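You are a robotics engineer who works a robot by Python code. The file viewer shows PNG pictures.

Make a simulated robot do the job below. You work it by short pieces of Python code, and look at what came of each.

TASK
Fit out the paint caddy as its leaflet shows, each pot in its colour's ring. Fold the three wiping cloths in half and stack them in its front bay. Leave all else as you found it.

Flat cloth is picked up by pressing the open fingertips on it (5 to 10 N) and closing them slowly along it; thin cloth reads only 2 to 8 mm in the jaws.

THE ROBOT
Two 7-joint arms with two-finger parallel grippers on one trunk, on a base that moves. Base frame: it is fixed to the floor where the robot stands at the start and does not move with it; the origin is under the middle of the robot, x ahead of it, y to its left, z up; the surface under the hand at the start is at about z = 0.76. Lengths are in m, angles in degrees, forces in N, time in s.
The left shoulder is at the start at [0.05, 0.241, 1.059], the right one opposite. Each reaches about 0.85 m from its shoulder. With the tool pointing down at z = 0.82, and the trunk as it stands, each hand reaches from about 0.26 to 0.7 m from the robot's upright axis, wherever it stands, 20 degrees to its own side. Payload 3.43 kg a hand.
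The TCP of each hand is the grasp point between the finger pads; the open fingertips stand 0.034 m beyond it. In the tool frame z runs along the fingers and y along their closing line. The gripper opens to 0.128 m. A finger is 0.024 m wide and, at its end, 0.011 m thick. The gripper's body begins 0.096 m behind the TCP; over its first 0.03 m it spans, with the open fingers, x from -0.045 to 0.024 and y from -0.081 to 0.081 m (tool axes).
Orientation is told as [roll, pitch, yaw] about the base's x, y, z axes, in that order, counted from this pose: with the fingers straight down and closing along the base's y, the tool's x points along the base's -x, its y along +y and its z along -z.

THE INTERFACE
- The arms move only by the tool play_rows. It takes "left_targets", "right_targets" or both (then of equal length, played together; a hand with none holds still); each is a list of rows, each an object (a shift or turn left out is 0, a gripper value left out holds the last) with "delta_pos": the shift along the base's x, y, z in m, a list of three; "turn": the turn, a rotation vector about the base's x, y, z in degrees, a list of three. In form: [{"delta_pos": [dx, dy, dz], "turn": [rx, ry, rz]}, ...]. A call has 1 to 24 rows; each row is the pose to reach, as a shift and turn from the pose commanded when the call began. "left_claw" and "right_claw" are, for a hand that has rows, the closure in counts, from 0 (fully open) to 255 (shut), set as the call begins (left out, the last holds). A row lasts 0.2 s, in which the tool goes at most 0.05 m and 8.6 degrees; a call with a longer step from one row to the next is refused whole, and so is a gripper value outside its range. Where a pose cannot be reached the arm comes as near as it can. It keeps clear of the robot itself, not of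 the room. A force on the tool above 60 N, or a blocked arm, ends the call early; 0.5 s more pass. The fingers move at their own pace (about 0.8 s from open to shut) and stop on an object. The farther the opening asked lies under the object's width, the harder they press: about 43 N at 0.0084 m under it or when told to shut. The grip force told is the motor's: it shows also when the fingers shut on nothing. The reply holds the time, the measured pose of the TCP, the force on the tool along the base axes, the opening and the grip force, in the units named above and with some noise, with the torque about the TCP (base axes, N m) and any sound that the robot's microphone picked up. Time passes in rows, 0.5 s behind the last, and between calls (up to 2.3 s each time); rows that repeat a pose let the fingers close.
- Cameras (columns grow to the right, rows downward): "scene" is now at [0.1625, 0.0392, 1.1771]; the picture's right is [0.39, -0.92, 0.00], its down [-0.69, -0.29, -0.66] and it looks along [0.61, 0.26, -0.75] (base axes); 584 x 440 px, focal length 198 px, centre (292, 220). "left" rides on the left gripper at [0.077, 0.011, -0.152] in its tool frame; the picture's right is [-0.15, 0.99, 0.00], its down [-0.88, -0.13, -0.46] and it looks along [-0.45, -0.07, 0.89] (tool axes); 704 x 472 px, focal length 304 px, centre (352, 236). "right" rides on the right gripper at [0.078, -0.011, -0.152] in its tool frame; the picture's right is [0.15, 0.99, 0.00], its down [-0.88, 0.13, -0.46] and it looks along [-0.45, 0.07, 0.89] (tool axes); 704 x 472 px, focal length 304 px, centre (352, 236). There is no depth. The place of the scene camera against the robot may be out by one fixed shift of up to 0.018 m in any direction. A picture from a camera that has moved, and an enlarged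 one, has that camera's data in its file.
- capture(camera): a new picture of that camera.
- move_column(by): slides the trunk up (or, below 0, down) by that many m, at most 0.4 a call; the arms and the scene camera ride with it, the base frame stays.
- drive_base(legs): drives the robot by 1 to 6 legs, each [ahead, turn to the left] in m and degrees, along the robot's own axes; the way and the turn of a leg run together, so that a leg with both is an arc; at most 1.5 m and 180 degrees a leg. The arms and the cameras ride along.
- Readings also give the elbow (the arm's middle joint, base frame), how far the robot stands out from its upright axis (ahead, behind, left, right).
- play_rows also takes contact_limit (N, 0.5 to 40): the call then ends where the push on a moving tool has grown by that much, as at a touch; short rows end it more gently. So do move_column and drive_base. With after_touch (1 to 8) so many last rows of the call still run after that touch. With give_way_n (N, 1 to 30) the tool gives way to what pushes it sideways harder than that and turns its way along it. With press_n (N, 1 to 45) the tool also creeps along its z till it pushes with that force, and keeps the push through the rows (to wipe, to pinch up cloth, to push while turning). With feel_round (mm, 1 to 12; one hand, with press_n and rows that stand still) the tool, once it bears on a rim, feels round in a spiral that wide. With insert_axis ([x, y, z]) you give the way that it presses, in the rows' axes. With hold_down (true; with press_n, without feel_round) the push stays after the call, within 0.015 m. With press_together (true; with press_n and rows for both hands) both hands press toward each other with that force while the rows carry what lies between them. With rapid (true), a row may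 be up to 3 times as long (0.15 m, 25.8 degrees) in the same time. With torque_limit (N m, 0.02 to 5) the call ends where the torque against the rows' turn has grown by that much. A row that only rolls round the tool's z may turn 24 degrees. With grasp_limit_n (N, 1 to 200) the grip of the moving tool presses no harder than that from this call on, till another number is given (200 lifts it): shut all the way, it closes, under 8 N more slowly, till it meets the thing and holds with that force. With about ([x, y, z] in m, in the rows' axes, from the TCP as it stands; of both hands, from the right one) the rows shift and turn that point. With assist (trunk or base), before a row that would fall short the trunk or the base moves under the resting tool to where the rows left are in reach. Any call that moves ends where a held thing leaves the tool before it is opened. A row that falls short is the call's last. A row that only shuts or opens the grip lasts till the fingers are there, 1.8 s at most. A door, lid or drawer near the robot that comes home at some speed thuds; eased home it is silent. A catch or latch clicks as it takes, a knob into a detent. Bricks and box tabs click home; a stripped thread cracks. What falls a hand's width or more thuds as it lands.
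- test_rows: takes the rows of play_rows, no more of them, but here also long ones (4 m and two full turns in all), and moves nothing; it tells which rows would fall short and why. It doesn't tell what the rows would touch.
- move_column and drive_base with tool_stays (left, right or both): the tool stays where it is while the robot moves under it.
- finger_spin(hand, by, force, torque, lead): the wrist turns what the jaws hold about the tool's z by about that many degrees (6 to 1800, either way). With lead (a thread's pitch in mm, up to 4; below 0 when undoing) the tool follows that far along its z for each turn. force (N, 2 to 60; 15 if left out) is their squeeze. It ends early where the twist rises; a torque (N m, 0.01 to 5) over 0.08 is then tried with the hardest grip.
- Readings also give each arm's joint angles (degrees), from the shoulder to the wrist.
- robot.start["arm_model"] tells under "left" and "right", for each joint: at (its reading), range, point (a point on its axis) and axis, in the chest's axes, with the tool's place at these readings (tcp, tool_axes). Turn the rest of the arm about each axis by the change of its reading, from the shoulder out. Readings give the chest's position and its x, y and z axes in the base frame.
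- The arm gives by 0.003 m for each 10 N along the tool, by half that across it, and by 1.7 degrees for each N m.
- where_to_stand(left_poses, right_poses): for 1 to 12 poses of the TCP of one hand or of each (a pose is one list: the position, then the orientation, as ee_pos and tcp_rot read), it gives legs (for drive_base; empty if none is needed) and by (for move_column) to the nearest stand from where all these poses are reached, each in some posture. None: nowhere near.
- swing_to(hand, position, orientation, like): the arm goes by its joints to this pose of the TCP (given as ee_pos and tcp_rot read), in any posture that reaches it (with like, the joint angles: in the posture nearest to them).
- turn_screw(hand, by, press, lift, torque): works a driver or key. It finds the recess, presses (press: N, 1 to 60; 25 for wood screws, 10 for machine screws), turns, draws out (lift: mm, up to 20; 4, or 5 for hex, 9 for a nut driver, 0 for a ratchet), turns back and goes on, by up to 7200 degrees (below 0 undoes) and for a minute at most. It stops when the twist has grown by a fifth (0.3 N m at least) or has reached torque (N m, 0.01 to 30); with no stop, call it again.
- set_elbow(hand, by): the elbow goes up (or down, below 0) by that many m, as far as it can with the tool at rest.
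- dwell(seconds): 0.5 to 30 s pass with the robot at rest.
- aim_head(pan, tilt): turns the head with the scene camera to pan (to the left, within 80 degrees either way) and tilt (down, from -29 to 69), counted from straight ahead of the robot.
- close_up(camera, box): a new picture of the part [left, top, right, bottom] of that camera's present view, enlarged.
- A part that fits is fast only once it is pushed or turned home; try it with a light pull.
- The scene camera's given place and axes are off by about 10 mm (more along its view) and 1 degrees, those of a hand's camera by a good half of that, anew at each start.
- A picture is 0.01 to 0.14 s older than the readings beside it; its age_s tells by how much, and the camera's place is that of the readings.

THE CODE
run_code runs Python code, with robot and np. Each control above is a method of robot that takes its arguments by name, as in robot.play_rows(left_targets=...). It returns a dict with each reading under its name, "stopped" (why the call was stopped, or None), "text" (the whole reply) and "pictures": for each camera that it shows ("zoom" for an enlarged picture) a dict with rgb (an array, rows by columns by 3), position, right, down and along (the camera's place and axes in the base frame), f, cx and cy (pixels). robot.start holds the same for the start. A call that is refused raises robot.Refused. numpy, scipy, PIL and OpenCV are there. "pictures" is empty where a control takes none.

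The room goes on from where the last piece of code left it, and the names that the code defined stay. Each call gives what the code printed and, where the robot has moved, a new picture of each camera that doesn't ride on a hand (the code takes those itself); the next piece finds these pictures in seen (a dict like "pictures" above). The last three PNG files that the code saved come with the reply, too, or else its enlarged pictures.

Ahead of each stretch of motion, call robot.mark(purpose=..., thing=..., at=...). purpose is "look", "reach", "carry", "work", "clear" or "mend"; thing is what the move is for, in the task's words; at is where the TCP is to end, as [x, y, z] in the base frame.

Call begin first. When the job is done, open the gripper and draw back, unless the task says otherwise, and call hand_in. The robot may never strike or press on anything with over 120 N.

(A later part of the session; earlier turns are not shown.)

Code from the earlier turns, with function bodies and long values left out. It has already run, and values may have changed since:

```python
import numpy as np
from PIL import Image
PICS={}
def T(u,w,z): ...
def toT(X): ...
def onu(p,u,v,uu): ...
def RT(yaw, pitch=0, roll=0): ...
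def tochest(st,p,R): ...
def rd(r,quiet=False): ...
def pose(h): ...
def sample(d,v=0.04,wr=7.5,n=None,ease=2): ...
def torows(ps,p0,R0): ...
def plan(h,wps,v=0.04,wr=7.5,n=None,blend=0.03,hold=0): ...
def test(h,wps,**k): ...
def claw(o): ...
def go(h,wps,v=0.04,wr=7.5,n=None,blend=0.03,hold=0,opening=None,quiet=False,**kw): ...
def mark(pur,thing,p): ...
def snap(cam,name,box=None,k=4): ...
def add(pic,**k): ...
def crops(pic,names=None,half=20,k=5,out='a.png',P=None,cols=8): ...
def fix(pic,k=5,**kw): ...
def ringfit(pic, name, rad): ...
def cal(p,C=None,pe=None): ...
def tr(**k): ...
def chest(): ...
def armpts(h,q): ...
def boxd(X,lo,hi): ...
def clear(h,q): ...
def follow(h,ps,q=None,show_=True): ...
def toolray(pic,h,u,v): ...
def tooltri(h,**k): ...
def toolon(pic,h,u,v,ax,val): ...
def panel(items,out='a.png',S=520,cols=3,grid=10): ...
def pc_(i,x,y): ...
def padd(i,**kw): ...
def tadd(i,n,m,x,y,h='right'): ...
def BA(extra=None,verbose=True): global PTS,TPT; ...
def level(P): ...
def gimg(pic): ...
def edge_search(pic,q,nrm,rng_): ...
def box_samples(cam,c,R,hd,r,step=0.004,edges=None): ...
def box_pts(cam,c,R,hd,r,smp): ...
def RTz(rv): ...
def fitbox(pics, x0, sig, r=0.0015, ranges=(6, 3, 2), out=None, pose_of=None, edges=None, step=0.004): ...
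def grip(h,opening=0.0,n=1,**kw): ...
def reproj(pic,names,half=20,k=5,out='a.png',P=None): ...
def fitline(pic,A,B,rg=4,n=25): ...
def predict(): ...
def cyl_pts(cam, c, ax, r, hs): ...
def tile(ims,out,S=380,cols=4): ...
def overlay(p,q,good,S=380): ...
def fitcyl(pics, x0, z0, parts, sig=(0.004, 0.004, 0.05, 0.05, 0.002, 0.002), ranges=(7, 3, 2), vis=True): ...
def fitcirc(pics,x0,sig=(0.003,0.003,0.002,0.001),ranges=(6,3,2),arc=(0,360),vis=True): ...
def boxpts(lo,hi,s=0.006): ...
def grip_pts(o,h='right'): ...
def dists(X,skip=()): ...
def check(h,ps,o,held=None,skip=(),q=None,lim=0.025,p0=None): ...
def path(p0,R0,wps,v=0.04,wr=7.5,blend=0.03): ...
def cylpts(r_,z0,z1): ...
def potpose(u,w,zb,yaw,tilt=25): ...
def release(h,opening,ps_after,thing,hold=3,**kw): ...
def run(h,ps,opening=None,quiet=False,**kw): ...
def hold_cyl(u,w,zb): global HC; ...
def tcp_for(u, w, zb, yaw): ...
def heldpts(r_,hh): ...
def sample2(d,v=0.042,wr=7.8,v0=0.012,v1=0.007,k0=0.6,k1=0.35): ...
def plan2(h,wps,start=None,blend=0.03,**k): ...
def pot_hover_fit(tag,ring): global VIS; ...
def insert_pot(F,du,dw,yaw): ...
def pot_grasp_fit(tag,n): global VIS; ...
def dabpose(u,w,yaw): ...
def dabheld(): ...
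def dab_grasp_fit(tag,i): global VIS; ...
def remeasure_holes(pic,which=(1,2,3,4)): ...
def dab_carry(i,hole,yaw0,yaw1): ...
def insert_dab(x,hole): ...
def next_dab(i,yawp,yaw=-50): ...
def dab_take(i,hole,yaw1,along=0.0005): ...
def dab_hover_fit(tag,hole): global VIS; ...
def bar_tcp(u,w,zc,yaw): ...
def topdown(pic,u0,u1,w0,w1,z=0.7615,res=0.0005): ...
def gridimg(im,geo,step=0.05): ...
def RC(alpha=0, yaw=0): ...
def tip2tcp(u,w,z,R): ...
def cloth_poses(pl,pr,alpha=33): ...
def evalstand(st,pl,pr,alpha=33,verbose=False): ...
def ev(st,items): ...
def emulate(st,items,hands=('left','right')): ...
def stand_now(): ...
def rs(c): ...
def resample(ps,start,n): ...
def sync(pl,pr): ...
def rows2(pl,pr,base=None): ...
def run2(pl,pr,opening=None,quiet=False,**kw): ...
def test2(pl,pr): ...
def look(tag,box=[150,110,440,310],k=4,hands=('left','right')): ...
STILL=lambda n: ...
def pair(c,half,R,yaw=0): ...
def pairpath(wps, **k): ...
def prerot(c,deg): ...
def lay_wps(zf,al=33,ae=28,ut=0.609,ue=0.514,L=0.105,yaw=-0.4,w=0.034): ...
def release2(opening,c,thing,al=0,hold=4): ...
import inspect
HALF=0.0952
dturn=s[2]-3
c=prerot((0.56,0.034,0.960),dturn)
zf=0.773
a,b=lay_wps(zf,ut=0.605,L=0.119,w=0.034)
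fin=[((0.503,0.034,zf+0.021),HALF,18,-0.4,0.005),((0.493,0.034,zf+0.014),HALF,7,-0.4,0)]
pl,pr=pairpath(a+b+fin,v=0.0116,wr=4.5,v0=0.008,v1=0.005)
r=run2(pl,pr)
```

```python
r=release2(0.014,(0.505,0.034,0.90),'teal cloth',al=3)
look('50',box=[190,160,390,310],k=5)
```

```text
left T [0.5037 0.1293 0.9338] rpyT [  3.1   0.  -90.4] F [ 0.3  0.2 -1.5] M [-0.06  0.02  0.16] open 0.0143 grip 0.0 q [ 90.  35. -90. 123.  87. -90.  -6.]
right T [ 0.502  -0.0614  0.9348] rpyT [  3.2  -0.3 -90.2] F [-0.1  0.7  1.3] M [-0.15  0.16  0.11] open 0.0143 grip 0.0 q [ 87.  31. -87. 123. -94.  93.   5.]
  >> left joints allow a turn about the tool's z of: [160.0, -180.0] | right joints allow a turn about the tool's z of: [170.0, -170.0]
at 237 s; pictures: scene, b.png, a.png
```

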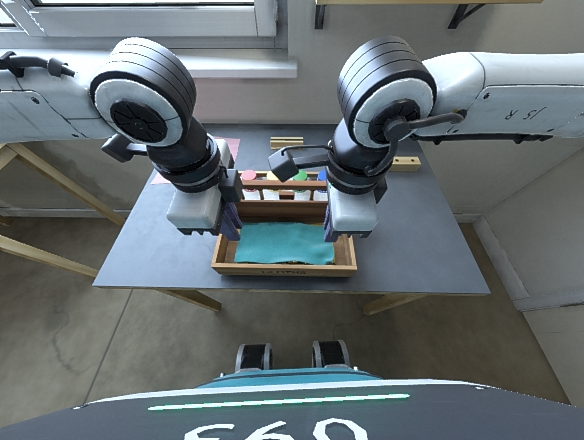

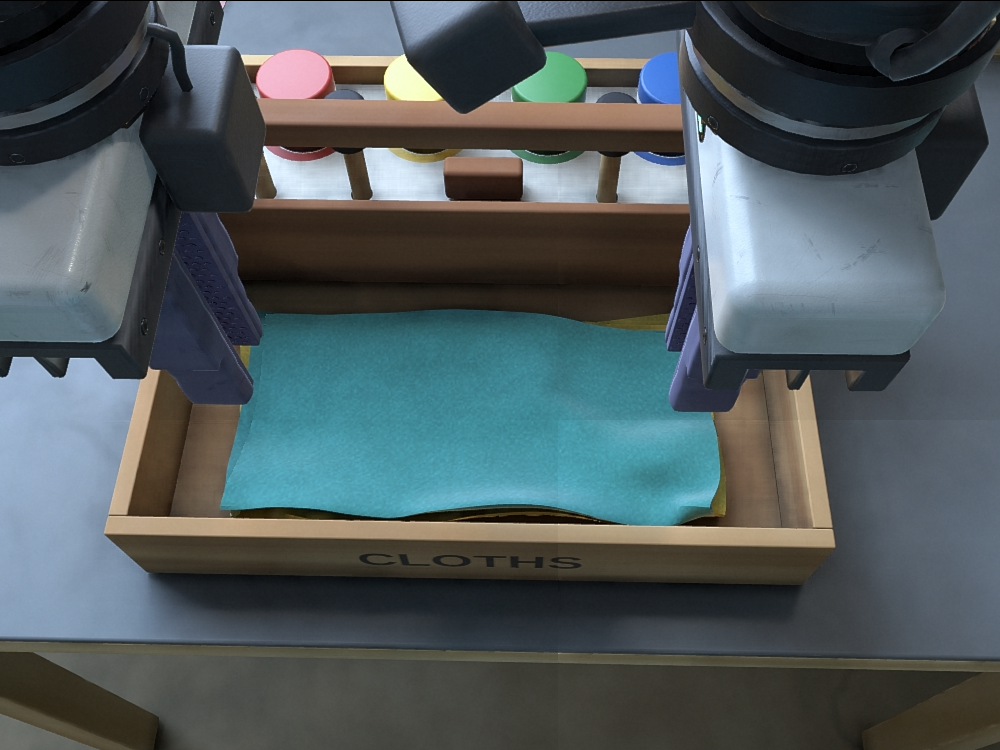

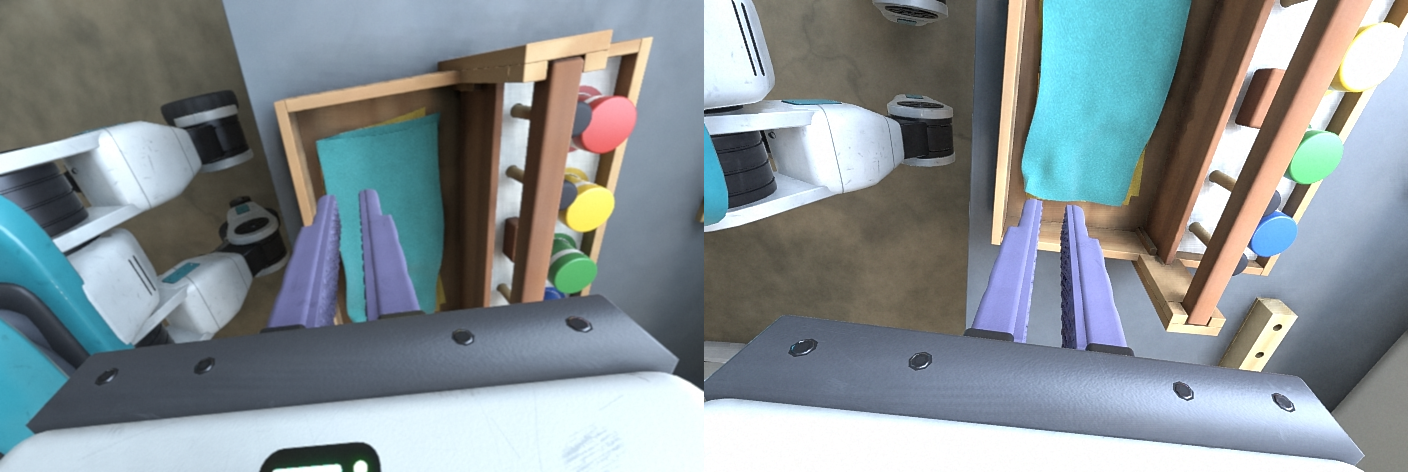

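```python
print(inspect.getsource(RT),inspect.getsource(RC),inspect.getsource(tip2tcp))
Rd=RT(-3.5,15);Re=RT(0,15)
wp=[(T(0.53,0.27,0.935),RT(-70,3),0.08),(tip2tcp(0.76,0.362,0.83,Rd),Rd,0.05),(tip2tcp(0.795,0.362,0.785,Rd),Rd,0)]
ps=plan2('left',wp,v=0.042,v0=0.012,v1=0.012)
q=check('left',ps,0.12,lim=0.04)
print(robot.test_rows(left_targets=torows(ps,*pose('left')))['text'])
s0=(tip2tcp(0.795,0.362,0.764,Rd),Rd)
pd=plan2('left',[(tip2tcp(0.51,0.367,0.764,Re),Re,0)],start=s0,v=0.016,v0=0.005,v1=0.005)
q=check('left',pd,0.12,q=q,lim=0.04)
print(robot.test_rows(left_targets=torows(ps[::2]+[s0]+pd[::3],*pose('left')))['text'])
st=stand_now().copy();st[2]=20
ev(st,cloth_poses((0.585,0.463),(0.585,0.271))[:2])
st[2]=23
ev(st,cloth_poses((0.585,0.463),(0.585,0.271))[:2])
```

```text
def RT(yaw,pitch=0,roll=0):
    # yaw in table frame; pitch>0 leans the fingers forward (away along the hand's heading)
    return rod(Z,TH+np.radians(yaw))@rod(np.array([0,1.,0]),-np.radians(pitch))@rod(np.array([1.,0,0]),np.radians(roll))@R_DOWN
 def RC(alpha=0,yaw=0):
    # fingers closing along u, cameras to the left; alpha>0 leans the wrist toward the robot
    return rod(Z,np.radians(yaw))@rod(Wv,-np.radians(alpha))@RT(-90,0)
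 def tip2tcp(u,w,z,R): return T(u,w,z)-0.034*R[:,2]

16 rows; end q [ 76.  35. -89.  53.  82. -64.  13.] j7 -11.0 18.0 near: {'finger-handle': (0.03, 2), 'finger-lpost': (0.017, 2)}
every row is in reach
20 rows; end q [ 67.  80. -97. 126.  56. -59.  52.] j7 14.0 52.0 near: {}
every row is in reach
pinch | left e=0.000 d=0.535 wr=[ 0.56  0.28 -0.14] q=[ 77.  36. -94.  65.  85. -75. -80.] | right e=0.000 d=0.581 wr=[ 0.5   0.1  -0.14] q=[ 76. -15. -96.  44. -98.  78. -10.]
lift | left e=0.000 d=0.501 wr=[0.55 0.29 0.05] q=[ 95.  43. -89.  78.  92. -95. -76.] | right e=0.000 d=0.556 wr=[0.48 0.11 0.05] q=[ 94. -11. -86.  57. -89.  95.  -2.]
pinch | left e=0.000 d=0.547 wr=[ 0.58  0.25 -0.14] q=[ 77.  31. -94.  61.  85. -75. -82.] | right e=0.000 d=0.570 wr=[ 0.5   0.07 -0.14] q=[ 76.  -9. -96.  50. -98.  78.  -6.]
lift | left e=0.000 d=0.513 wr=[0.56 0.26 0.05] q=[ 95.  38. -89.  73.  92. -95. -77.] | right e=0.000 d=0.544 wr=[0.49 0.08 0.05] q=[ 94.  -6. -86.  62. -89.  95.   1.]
at 237 s; pictures: scene
```

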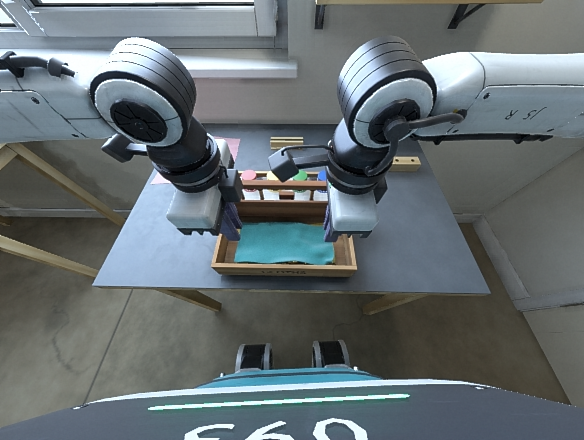

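```python
wp=[(T(0.51,0.29,0.945),RT(-68,3),0.08),(tip2tcp(0.755,0.364,0.83,Rd),Rd,0.05),(tip2tcp(0.793,0.362,0.782,Rd),Rd,0)]
ps=plan2('left',wp,v=0.042,v0=0.012,v1=0.010)
q=check('left',ps,0.12,lim=0.04)
mark('reach','pink cloth',tip2tcp(0.795,0.362,0.764,Rd))
r=run('left',ps,opening=0.12)
look('51',box=[120,110,320,260],k=5,hands=('left',))
im,g=topdown('L51',0.62,1.06,0.15,0.56,res=0.0006);gridimg(im,g).save('c.png')
```

```text
16 rows; end q [ 76.  35. -89.  53.  82. -63.  13.] j7 -10.0 19.0 near: {'finger-lpost': (0.031, 2)}
left T [0.7834 0.3626 0.8142] rpyT [ -0.1 -15.1  -3.7] F [-1.   0.5 -0.3] M [-0.05 -0.32 -0.04] open 0.1203 grip 0.0 q [ 76.  35. -88.  54.  81. -63.  13.]
right T [ 0.5021 -0.0613  0.9342] rpyT [  3.2  -0.4 -90.2] F [ 0.5 -0.6  0.5] M [0.17 0.22 0.06] open 0.0143 grip 0.0 q [ 88.  31. -88. 123. -94.  93.   5.]
  >> left joints allow a turn about the tool's z of: [180.0, -160.0]
at 241 s; pictures: scene, b.png, a.png, c.png
```

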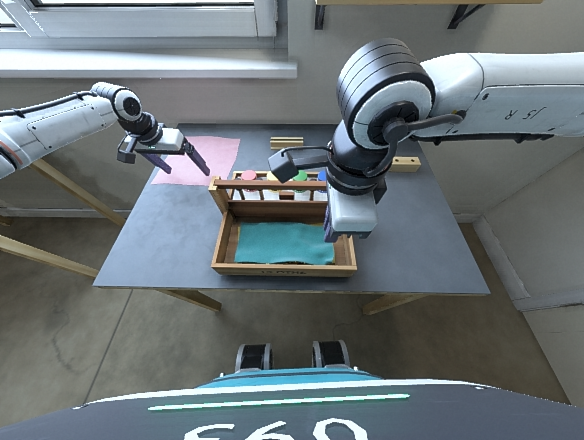

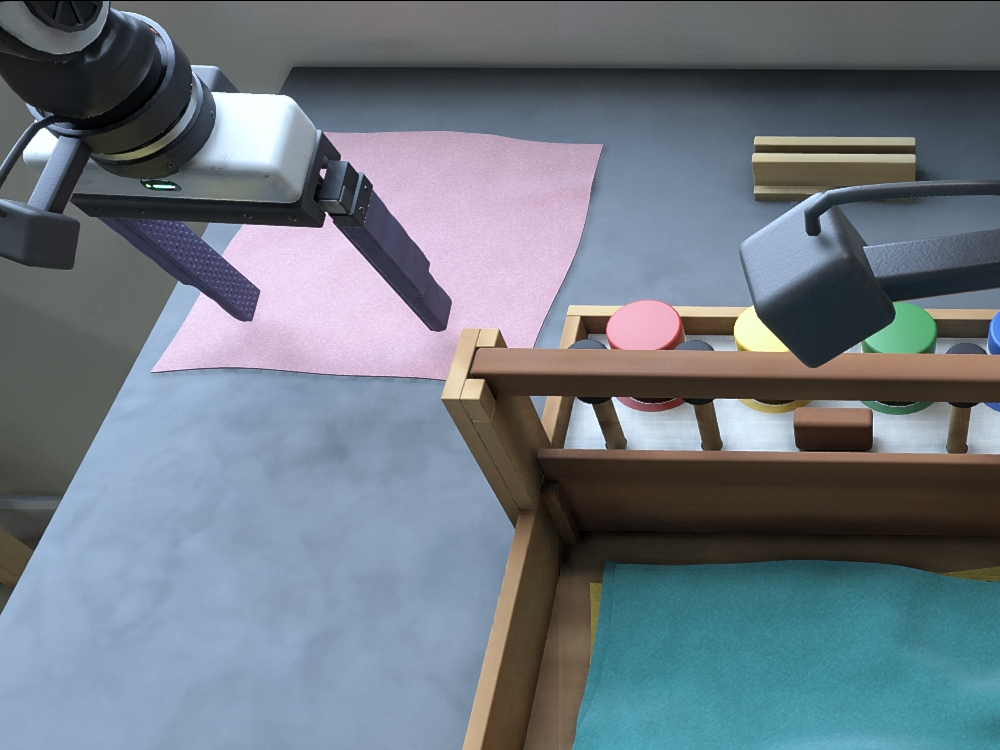

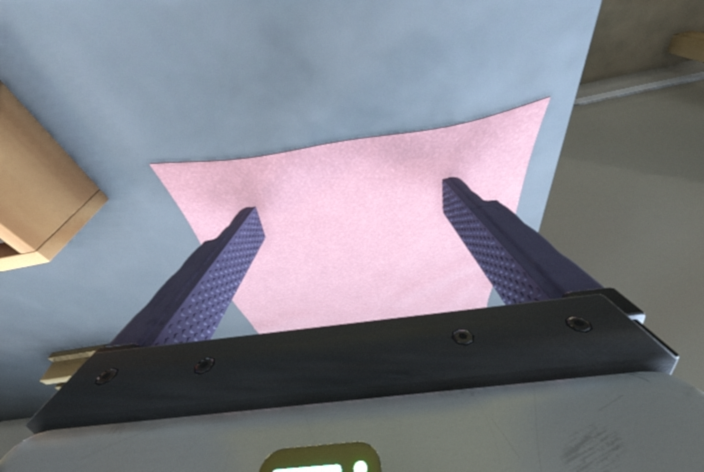

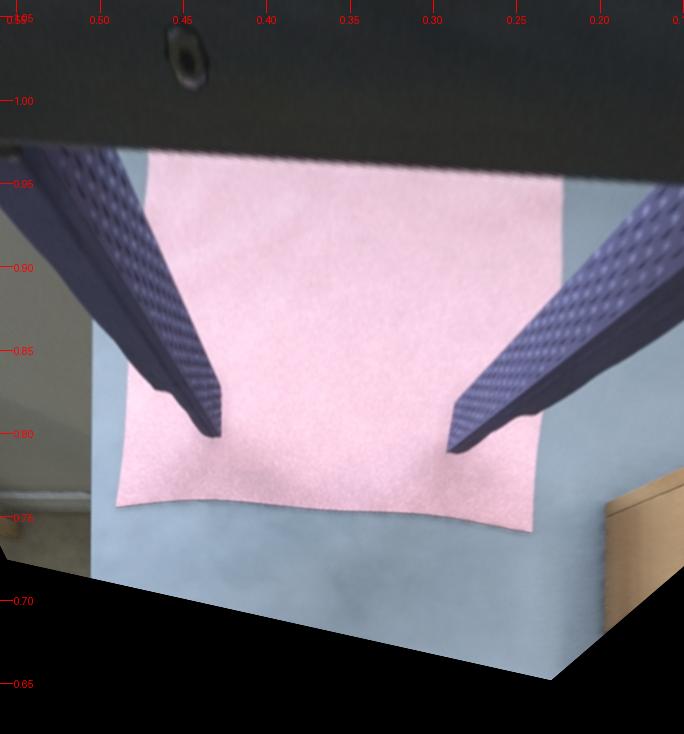

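```python
ps=plan2('left',[(tip2tcp(0.800,0.362,0.7675,Rd),Rd,0)],v=0.008,v0=0.005,v1=0.003)
r=run('left',ps)
p0=pose('left')
Rm_=RT(-2.2,15)
pd=plan2('left',[(tip2tcp(0.70,0.364,0.7675,Rm_),Rm_,0)],v=0.014,v0=0.004,k0=0.4,v1=0.007)
mark('work','pink cloth',tip2tcp(0.512,0.367,0.764,Re))
r=run('left',[p0]*5+pd,press_n=6.5,insert_axis=[0,0,-1],hold_down=True)
print(r['text'][:600])
look('52',box=[100,110,300,260],k=5,hands=('left',))
im,g=topdown('L52',0.52,0.96,0.15,0.56,res=0.0006);gridimg(im,g).save('c.png')
```

```text
left T [0.7914 0.3625 0.8004] rpyT [ -0.1 -15.1  -3.2] F [-1.1  0.5  0.4] M [-0.05 -0.27  0.  ] open 0.1203 grip 0.1 q [ 74.  32. -88.  48.  81. -62.  11.]
right T [ 0.5021 -0.0614  0.9342] rpyT [  3.2  -0.4 -90.2] F [-0.  -0.4  1.3] M [-0.    0.21 -0.01] open 0.0143 grip 0.0 q [ 88.  31. -88. 123. -94.  92.   5.]
  >> left joints allow a turn about the tool's z of: [180.0, -160.0]
left T [0.6956 0.3633 0.7974] rpyT [ -0.  -15.6  -2.4] F [3.1 0.3 6.3] M [-0.01 -0.46 -0.14] open 0.1203 grip 0.0 q [ 71.  52. -89.  83.  72. -62.  30.]
right T [ 0.502  -0.0617  0.9342] rpyT [  3.2  -0.4 -90.2] F [-0.9  0.7  2.6] M [-0.05  0.06 -0.05] open 0.0143 grip 0.1 q [ 88.  31. -88. 123. -94.  92.   5.]
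  >> left joints allow a turn about the tool's z of: [200.0, -140.0]
time_s: 245.4
left_ee_pos: [0.5628, 0.5469, 0.7974]
left_tcp_rot: [0.0, -15.6, 14.2]
left_contact_force: [2.9, 1.2, 6.3]
left_still pressing with: 6.5
left_moment: [0.12, -0.44, -0.14]
left_opening: 0.1203
left_finger_force: 0.0
left_joint angles: [71.0, 51.9, -88.6, 83.2, 71.7, -61.5, 30.0]
left_elbow: [0.215, 0.576, 1.104]
right_ee_pos: [0.4987, 0.0843, 0.9342]
right_tcp_rot: [3.2, -0.4, -73.6]
right_contact_force: [-1.1, 0.4, 2.6]
right_moment: [-0.06, 0.04, -0.05]
right_opening: 0.0143
right_finger_force: 0.1
right_joint angles: [87.6, 31.1, -87.9, 123.2, -94.4, 92.5, 5.3]
right_elbow: [0.
at 245 s; pictures: scene, b.png, a.png, c.png
```

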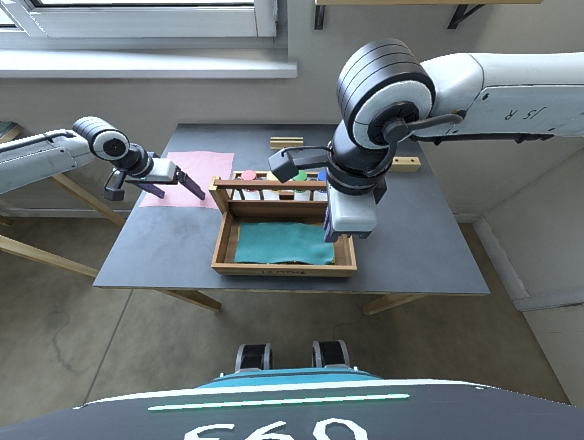

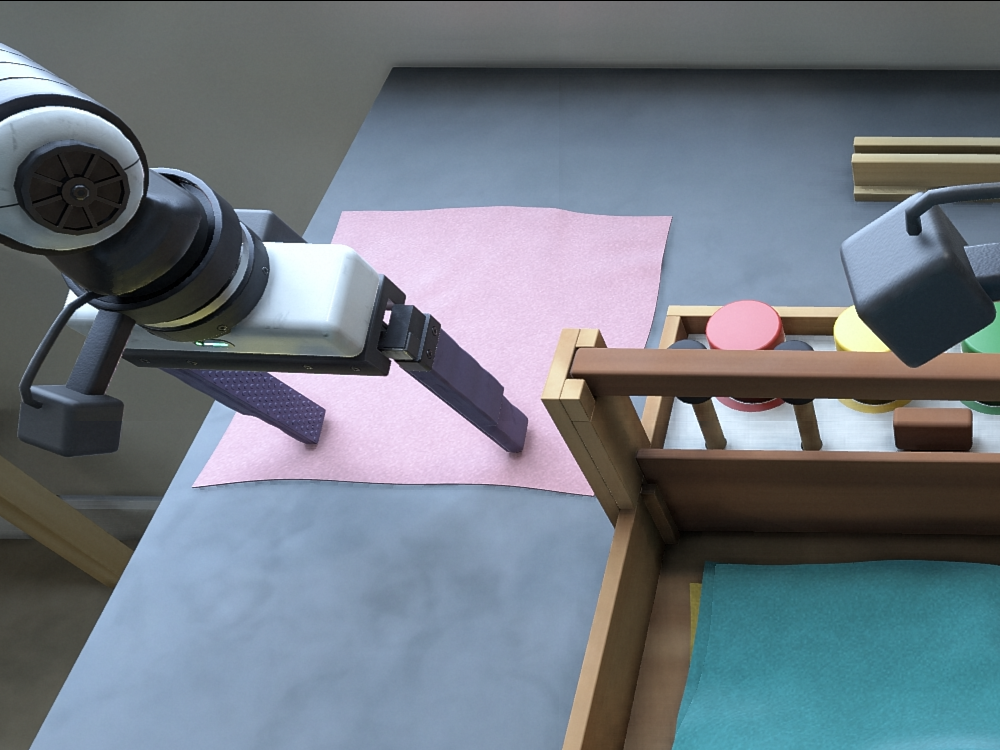

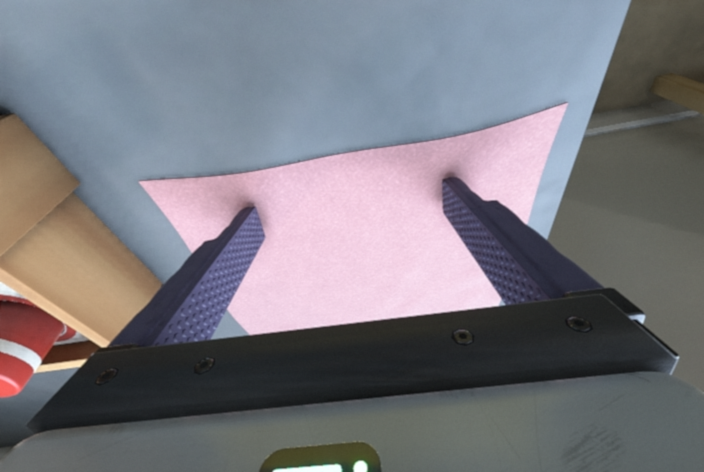

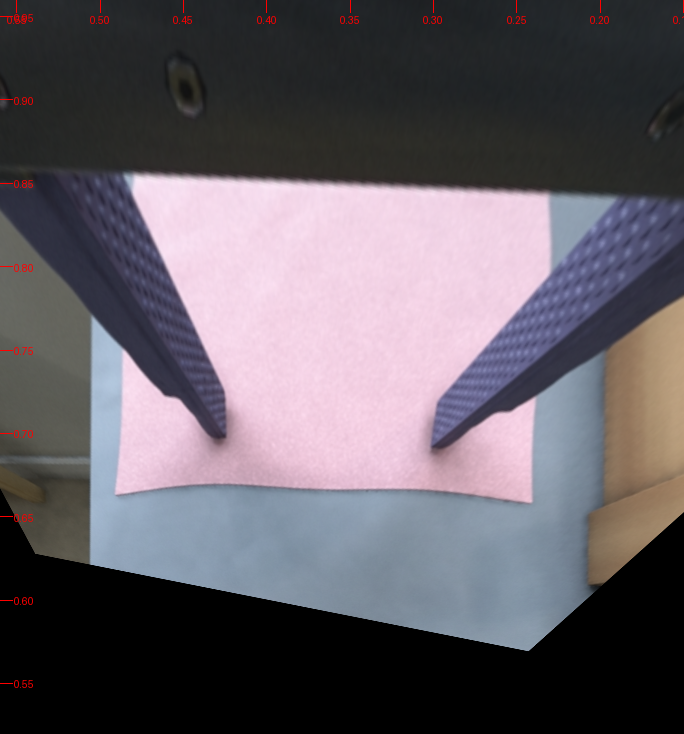

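```python
p0,R0=pose('left');z0=toT(p0)[2]
Rm_=RT(-2.4,15)
tgt=tip2tcp(0.492,0.365,0.7645,Rm_)
pd=plan2('left',[(tgt,Rm_,0)],v=0.017,v0=0.005,k0=0.4,v1=0.005)
print(len(pd))
mark('work','pink cloth',tgt)
r=run('left',pd,press_n=6.5,insert_axis=[0,0,-1])
look('53',box=[80,150,280,300],k=5,hands=('left',))
im,g=topdown('L53',0.38,0.76,0.15,0.56,res=0.0006);i1=gridimg(im,g)
im,g=topdown('m53',0.38,0.76,0.15,0.56,res=0.0006);i2=gridimg(im,g)
W=Image.new('RGB',(i1.size[0]*2,i1.size[1]));W.paste(i1,(0,0));W.paste(i2,(i1.size[0],0));W.save('c.png')
```

```text
16
left T [0.4834 0.3663 0.7973] rpyT [  0.  -15.2  -2.5] F [4.8 1.4 7.8] M [-0.05 -0.23 -0.06] open 0.1203 grip 0.1 q [ 59.  83. -91. 128.  54. -58.  50.]
right T [ 0.5021 -0.0617  0.9342] rpyT [  3.2  -0.4 -90.2] F [-1.2  1.6  0.5] M [-0.21  0.03 -0.04] open 0.0143 grip 0.2 q [ 88.  31. -88. 123. -94.  92.   5.]
  >> left joints allow a turn about the tool's z of: [220.0, -120.0]
at 249 s; pictures: scene, b.png, a.png, c.png
```

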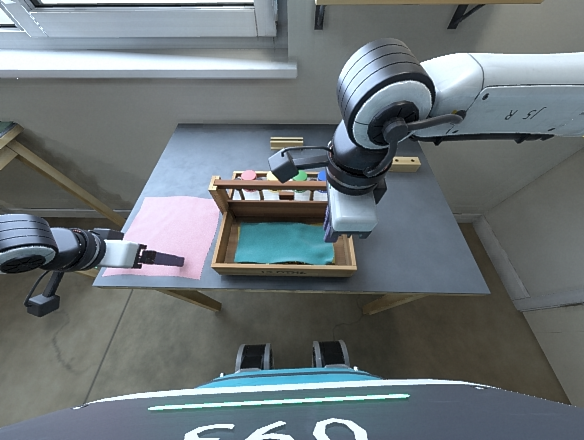

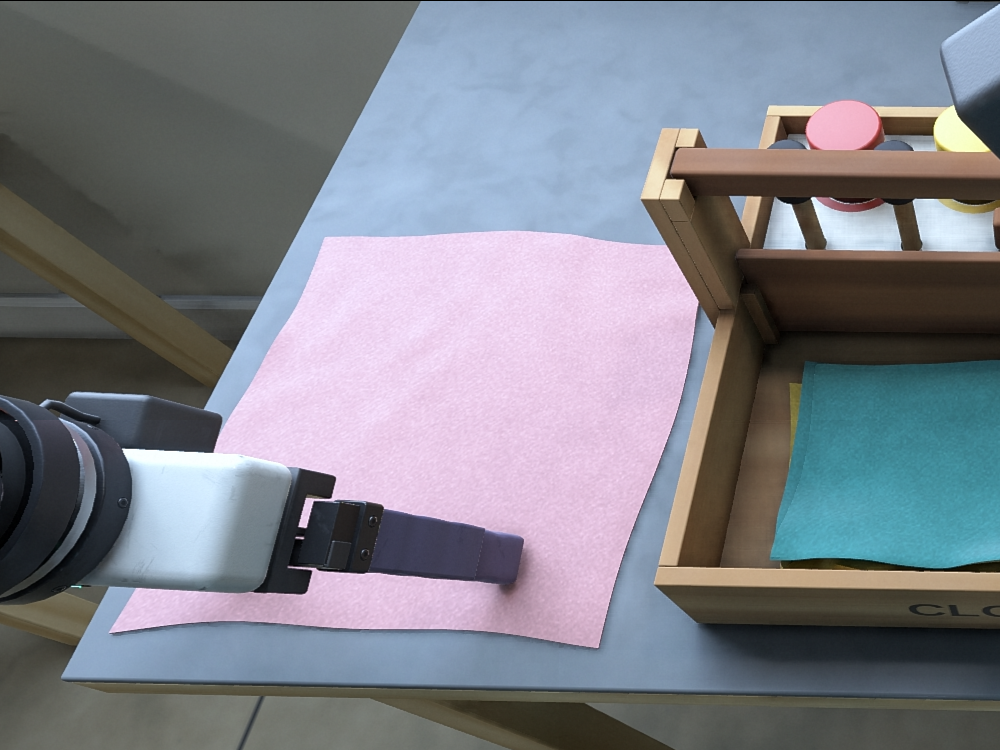

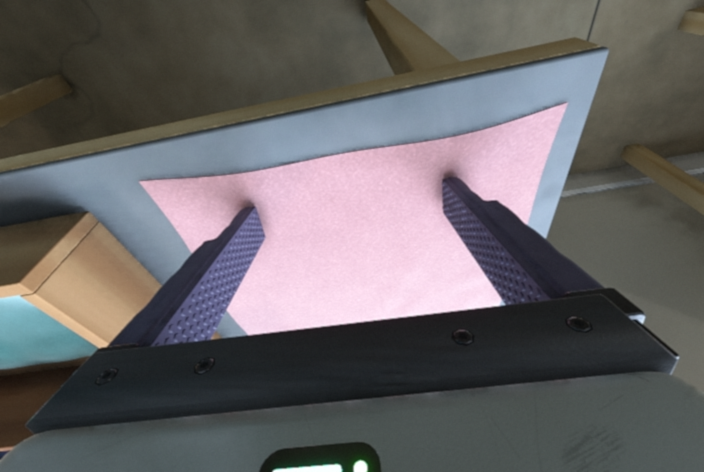

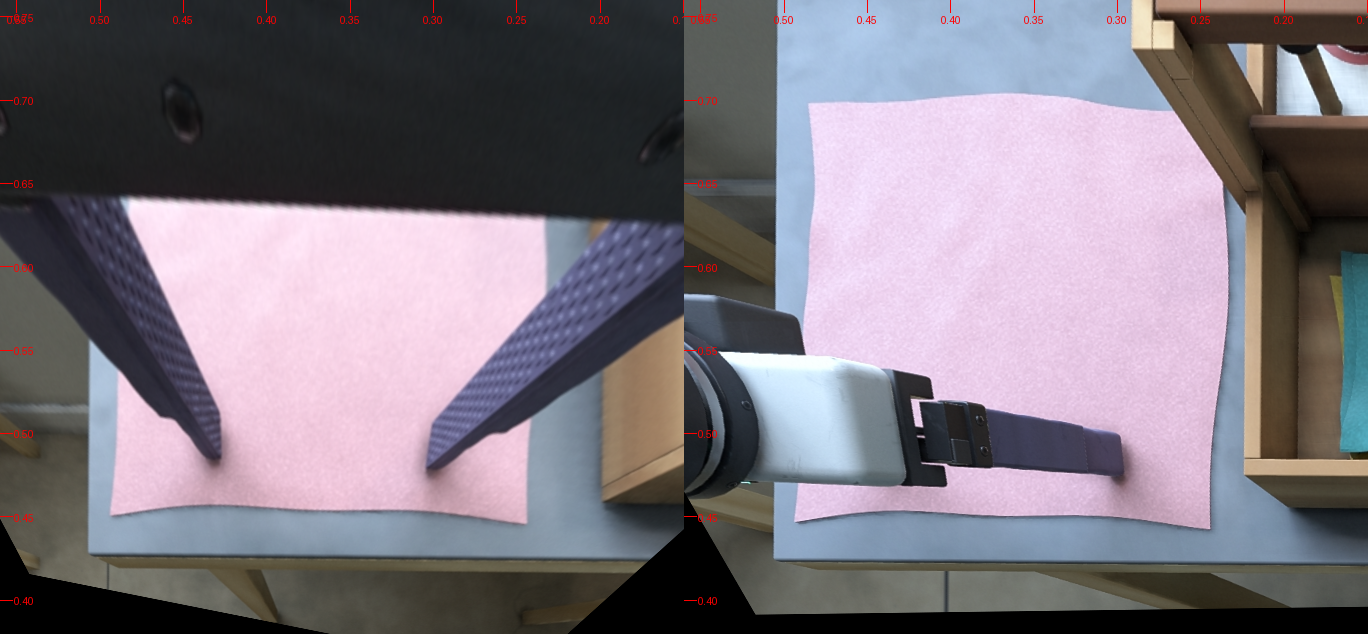

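```python
PL=(0.5775,0.458);PR=(0.5722,0.267);YW=-1.6
Rp=RC(0,YW)
pl=plan2('left',[(tip2tcp(0.497,0.37,0.815,RT(-10,14)),RT(-10,14),0.04),(tip2tcp(*PL,0.835,Rp),Rp,0)],v=0.03,v0=0.006,k0=0.6,v1=0.01)
Rr=RC(0,YW-14)
pr=plan2('right',[(tip2tcp(0.545,0.105,0.90,Rr),Rr,0)],v=0.018,v0=0.006,v1=0.006)
print(len(pl),len(pr))
pl,pr=sync(pl,pr)
check('left',pl,0.12,lim=0.04);check('right',pr,0.046,lim=0.04);test2(pl,pr)
for (x,R) in pl: print(toT(x+0.034*R[:,2]).round(3),end=' ')
st=stand_now().copy();st[2]=21
ev(st,cloth_poses(PL,PR)[:2])
print(prerot((0.545,0.105,0.9),18))
```

```text
15 12
15 rows; end q [ 75.  70. -83.  93.  85. -83. -72.] j7 -72.0 47.0 near: {}
15 rows; end q [ 87.  -0. -87.  86. -93.  92.  15.] j7 6.0 15.0 near: {'finger-handle': (0.038, 14)}
every row is in reach
[0.493 0.367 0.772] [0.494 0.368 0.786] [0.499 0.372 0.805] [0.506 0.379 0.813] [0.513 0.387 0.818] [0.52  0.394 0.821] [0.528 0.402 0.822] [0.535 0.41  0.824] [0.542 0.418 0.826] [0.55  0.427 0.828] [0.557 0.435 0.83 ] [0.564 0.443 0.832] [0.57  0.45  0.833] [0.574 0.455 0.834] [0.577 0.458 0.835] pinch | left e=0.000 d=0.531 wr=[ 0.56  0.27 -0.14] q=[ 77.  36. -94.  67.  85. -75. -79.] | right e=0.000 d=0.568 wr=[ 0.49  0.09 -0.14] q=[ 76. -11. -97.  51. -99.  78.  -5.]
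lift | left e=0.000 d=0.496 wr=[0.54 0.28 0.05] q=[ 95.  43. -89.  79.  93. -95. -75.] | right e=0.000 d=0.542 wr=[0.47 0.1  0.05] q=[ 94.  -8. -85.  62. -89.  95.   2.]
(np.float64(0.4949446047381309), np.float64(0.2220373276522845), 0.9)
at 249 s; pictures: scene
```

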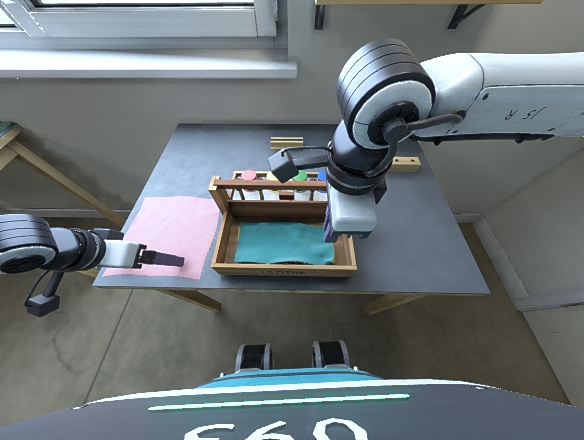

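```python
pl=plan2('left',[(tip2tcp(0.497,0.37,0.815,RT(-10,14)),RT(-10,14),0.04),(tip2tcp(*PL,0.835,Rp),Rp,0)],v=0.03,v0=0.006,k0=0.6,v1=0.01)
Rr=RC(0,YW-17)
pr=plan2('right',[(tip2tcp(0.545,0.105,0.90,Rr),Rr,0)],v=0.015,v0=0.006,v1=0.006)
pl,pr=sync(pl,pr)
mark('reach','pink cloth',tip2tcp(*PL,0.766,Rp))
r=run2(pl,pr,right_claw=claw(0.046))
if not r.get('stopped'):
    r=rd(robot.drive_base(legs=[[0,18.0]],tool_stays='left'))
print(stand_now())
look('54',box=[140,120,400,320],k=4)
```

```text
left T [0.5732 0.4578 0.8652] rpyT [  0.3   0.8 -91.4] F [ 1.  -0.2 -0.3] M [0.07 0.17 0.17] open 0.1203 grip 0.2 q [ 74.  71. -83.  95.  84. -83. -70.]
right T [0.5446 0.1057 0.9339] rpyT [  -0.3    0.1 -108.9] F [-0.5  0.2  1. ] M [-0.16  0.21  0.11] open 0.0464 grip 0.0 q [ 87.  -0. -87.  86. -93.  93.  18.]
  >> left joints allow a turn about the tool's z of: [100.0, -240.0] | right joints allow a turn about the tool's z of: [150.0, -190.0]
left T [0.5724 0.4594 0.8655] rpyT [ -0.1   0.9 -91.3] F [-0.   0.6 -2.3] M [-0.09  0.08  0.11] open 0.1203 grip 0.1 q [ 78.  39. -84.  74.  81. -87. -78.]
right T [0.4942 0.2233 0.9339] rpyT [ -0.2   0.1 -90.8] F [-1.   1.2  0.9] M [-0.24 -0.    0.14] open 0.0464 grip 0.0 q [ 87.  -0. -87.  86. -93.  92.  18.]
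[ 0.1503  0.0059 21.2303  1.1708]
at 256 s; pictures: scene, b.png, a.png
```

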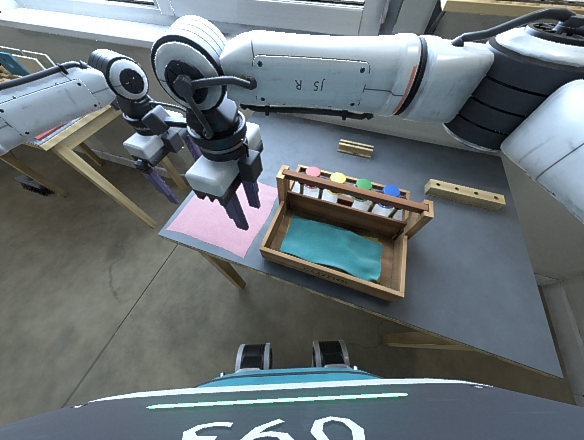

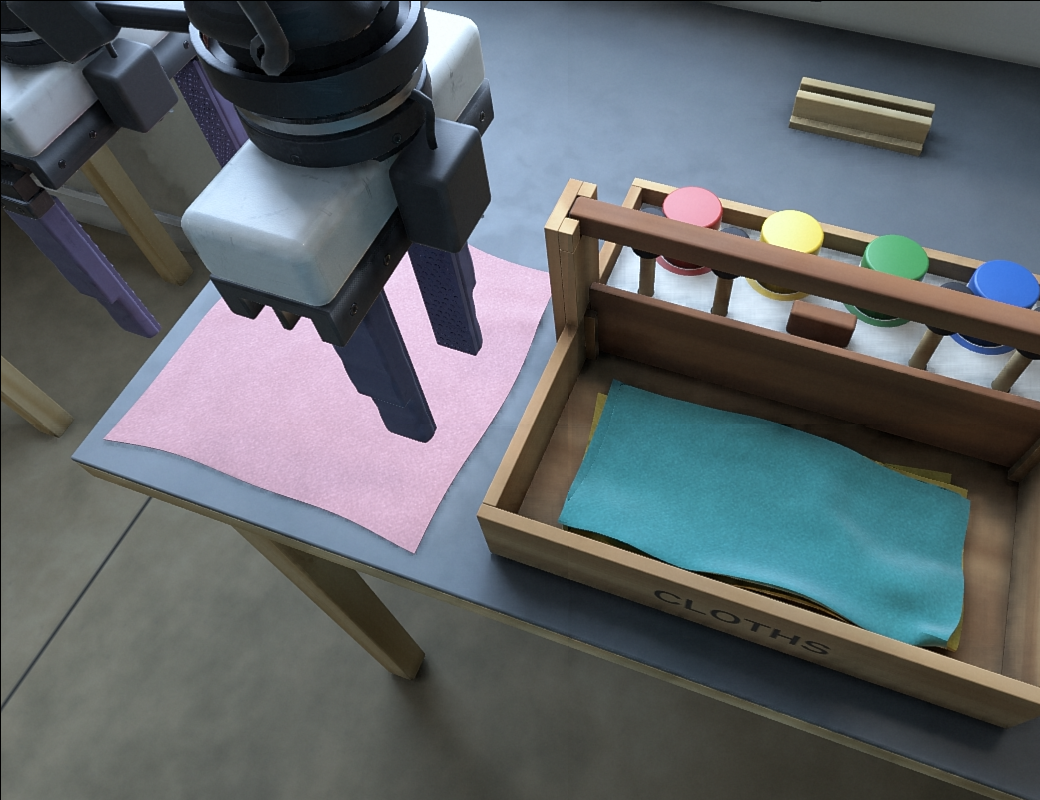

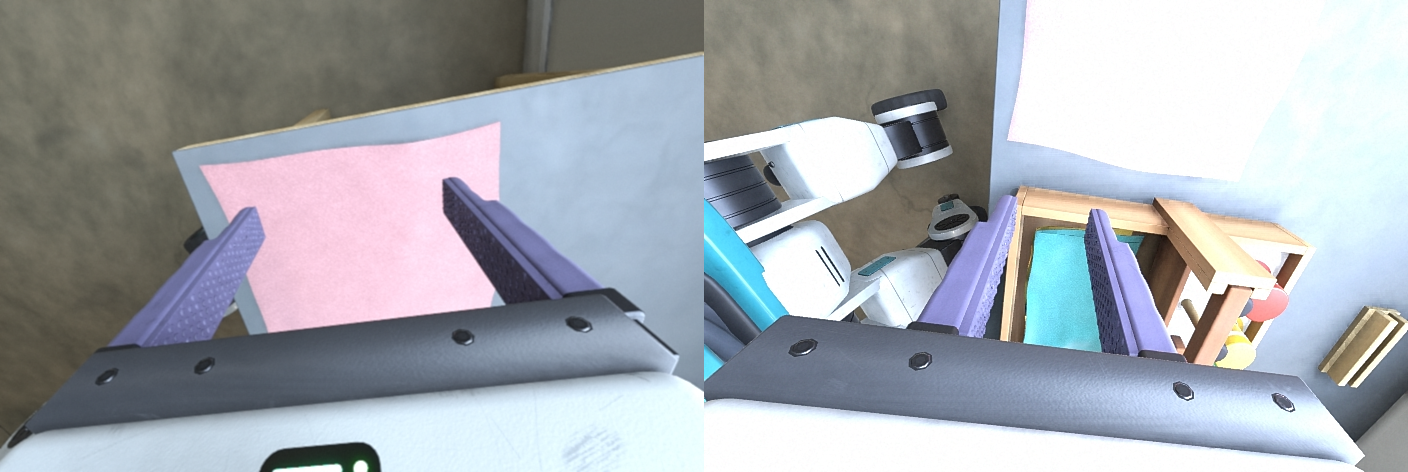

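```python
ims=[]
for n in ('L54','R54'):
    im,g=topdown(n,0.41,0.75,0.18,0.53,res=0.0005)
    if n=='R54': im=np.clip((im.astype(float)-150)*2.4,0,255).astype(np.uint8)
    ims.append(gridimg(im,g))
W=Image.new('RGB',(ims[0].size[0]*2,ims[0].size[1]))
for k,i in enumerate(ims): W.paste(i,(k*i.size[0],0))
W.save('c.png')
pl=plan2('left',[(tip2tcp(*PL,0.766,Rp),Rp,0)],v=0.010,v0=0.004,v1=0.003)
pr=plan2('right',[(tip2tcp(0.555,0.270,0.83,Rp),Rp,0.04),(tip2tcp(*PR,0.766,Rp),Rp,0)],v=0.024,v0=0.008,v1=0.003)
print(len(pl),len(pr))
pl,pr=sync(pl,pr)
check('left',pl,0.046,lim=0.03);check('right',pr,0.046,lim=0.03);test2(pl,pr)
```

```text
9 12
12 rows; end q [ 73.  36. -85.  67.  79. -80. -81.] j7 -81.0 -78.0 near: {}
12 rows; end q [  76.  -10.  -95.   52. -100.   80.   -3.] j7 -3.0 17.0 near: {'body-lpost': (0.015, 11), 'body-handle': (0.028, 11)}
every row is in reach
at 256 s; pictures: scene, c.png
```

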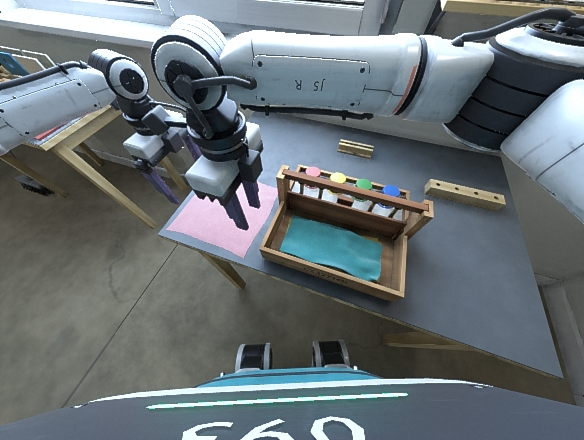

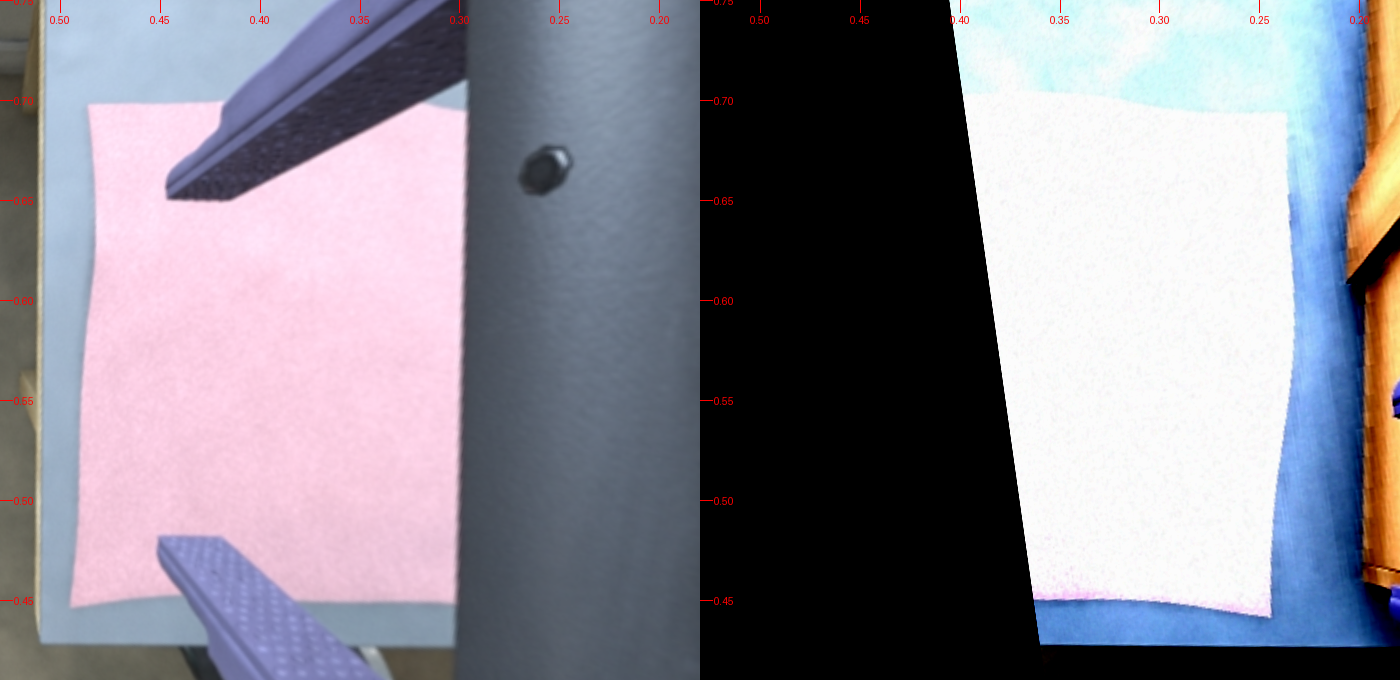

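```python
PL=(0.5727,0.459);PR=(0.5673,0.267)
pl=plan2('left',[(tip2tcp(*PL,0.766,Rp),Rp,0)],v=0.007,v0=0.004,v1=0.003)
pr=plan2('right',[(tip2tcp(0.552,0.267,0.83,Rp),Rp,0.04),(tip2tcp(*PR,0.766,Rp),Rp,0)],v=0.024,v0=0.008,v1=0.003)
pl,pr=sync(pl,pr)
mark('reach','pink cloth',pr[-1][0])
r=run2(pl,pr,opening=0.046)
if not r.get('stopped'):
    r=rd(robot.play_rows(left_targets=STILL(6),right_targets=STILL(6),press_n=7.5))
look('55',box=[140,120,400,320],k=4)
ims=[]
for n in ('L55','R55'):
    im,g=topdown(n,0.41,0.75,0.18,0.53,res=0.0005);ims.append(gridimg(im,g))
W=Image.new('RGB',(ims[0].size[0]*2,ims[0].size[1]))
for k,i in enumerate(ims): W.paste(i,(k*i.size[0],0))
W.save('c.png')
```

```text
left T [0.5727 0.459  0.7999] rpyT [  0.    0.  -91.7] F [ 0.3  1.1 -0.7] M [-0.12 -0.05  0.3 ] open 0.072 grip 0.1 q [ 72.  37. -84.  69.  78. -80. -81.]
right T [0.5674 0.2673 0.8001] rpyT [ -0.1   0.  -91.8] F [-0.6  0.2  0.9] M [-0.07  0.08 -0.01] open 0.0464 grip 0.1 q [  76.  -10.  -95.   53. -100.   80.   -2.]
  >> left joints allow a turn about the tool's z of: [90.0, -250.0] | right joints allow a turn about the tool's z of: [180.0, -170.0]
left T [0.5723 0.4588 0.7956] rpyT [  0.1   0.2 -91.6] F [-0.2  0.6  7.8] M [0.06 0.3  0.32] open 0.0464 grip 3.0 q [ 71.  36. -84.  68.  78. -79. -81.]
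right T [0.5672 0.2671 0.7954] rpyT [  0.    0.  -91.8] F [-1.3 -0.1  8.8] M [-0.25 -0.06  0.07] open 0.0464 grip 0.0 q [  75.  -11.  -96.   52. -100.   79.   -2.]
  >> left joints allow a turn about the tool's z of: [90.0, -260.0] | right joints allow a turn about the tool's z of: [180.0, -170.0]
at 260 s; pictures: scene, b.png, a.png, c.png
```

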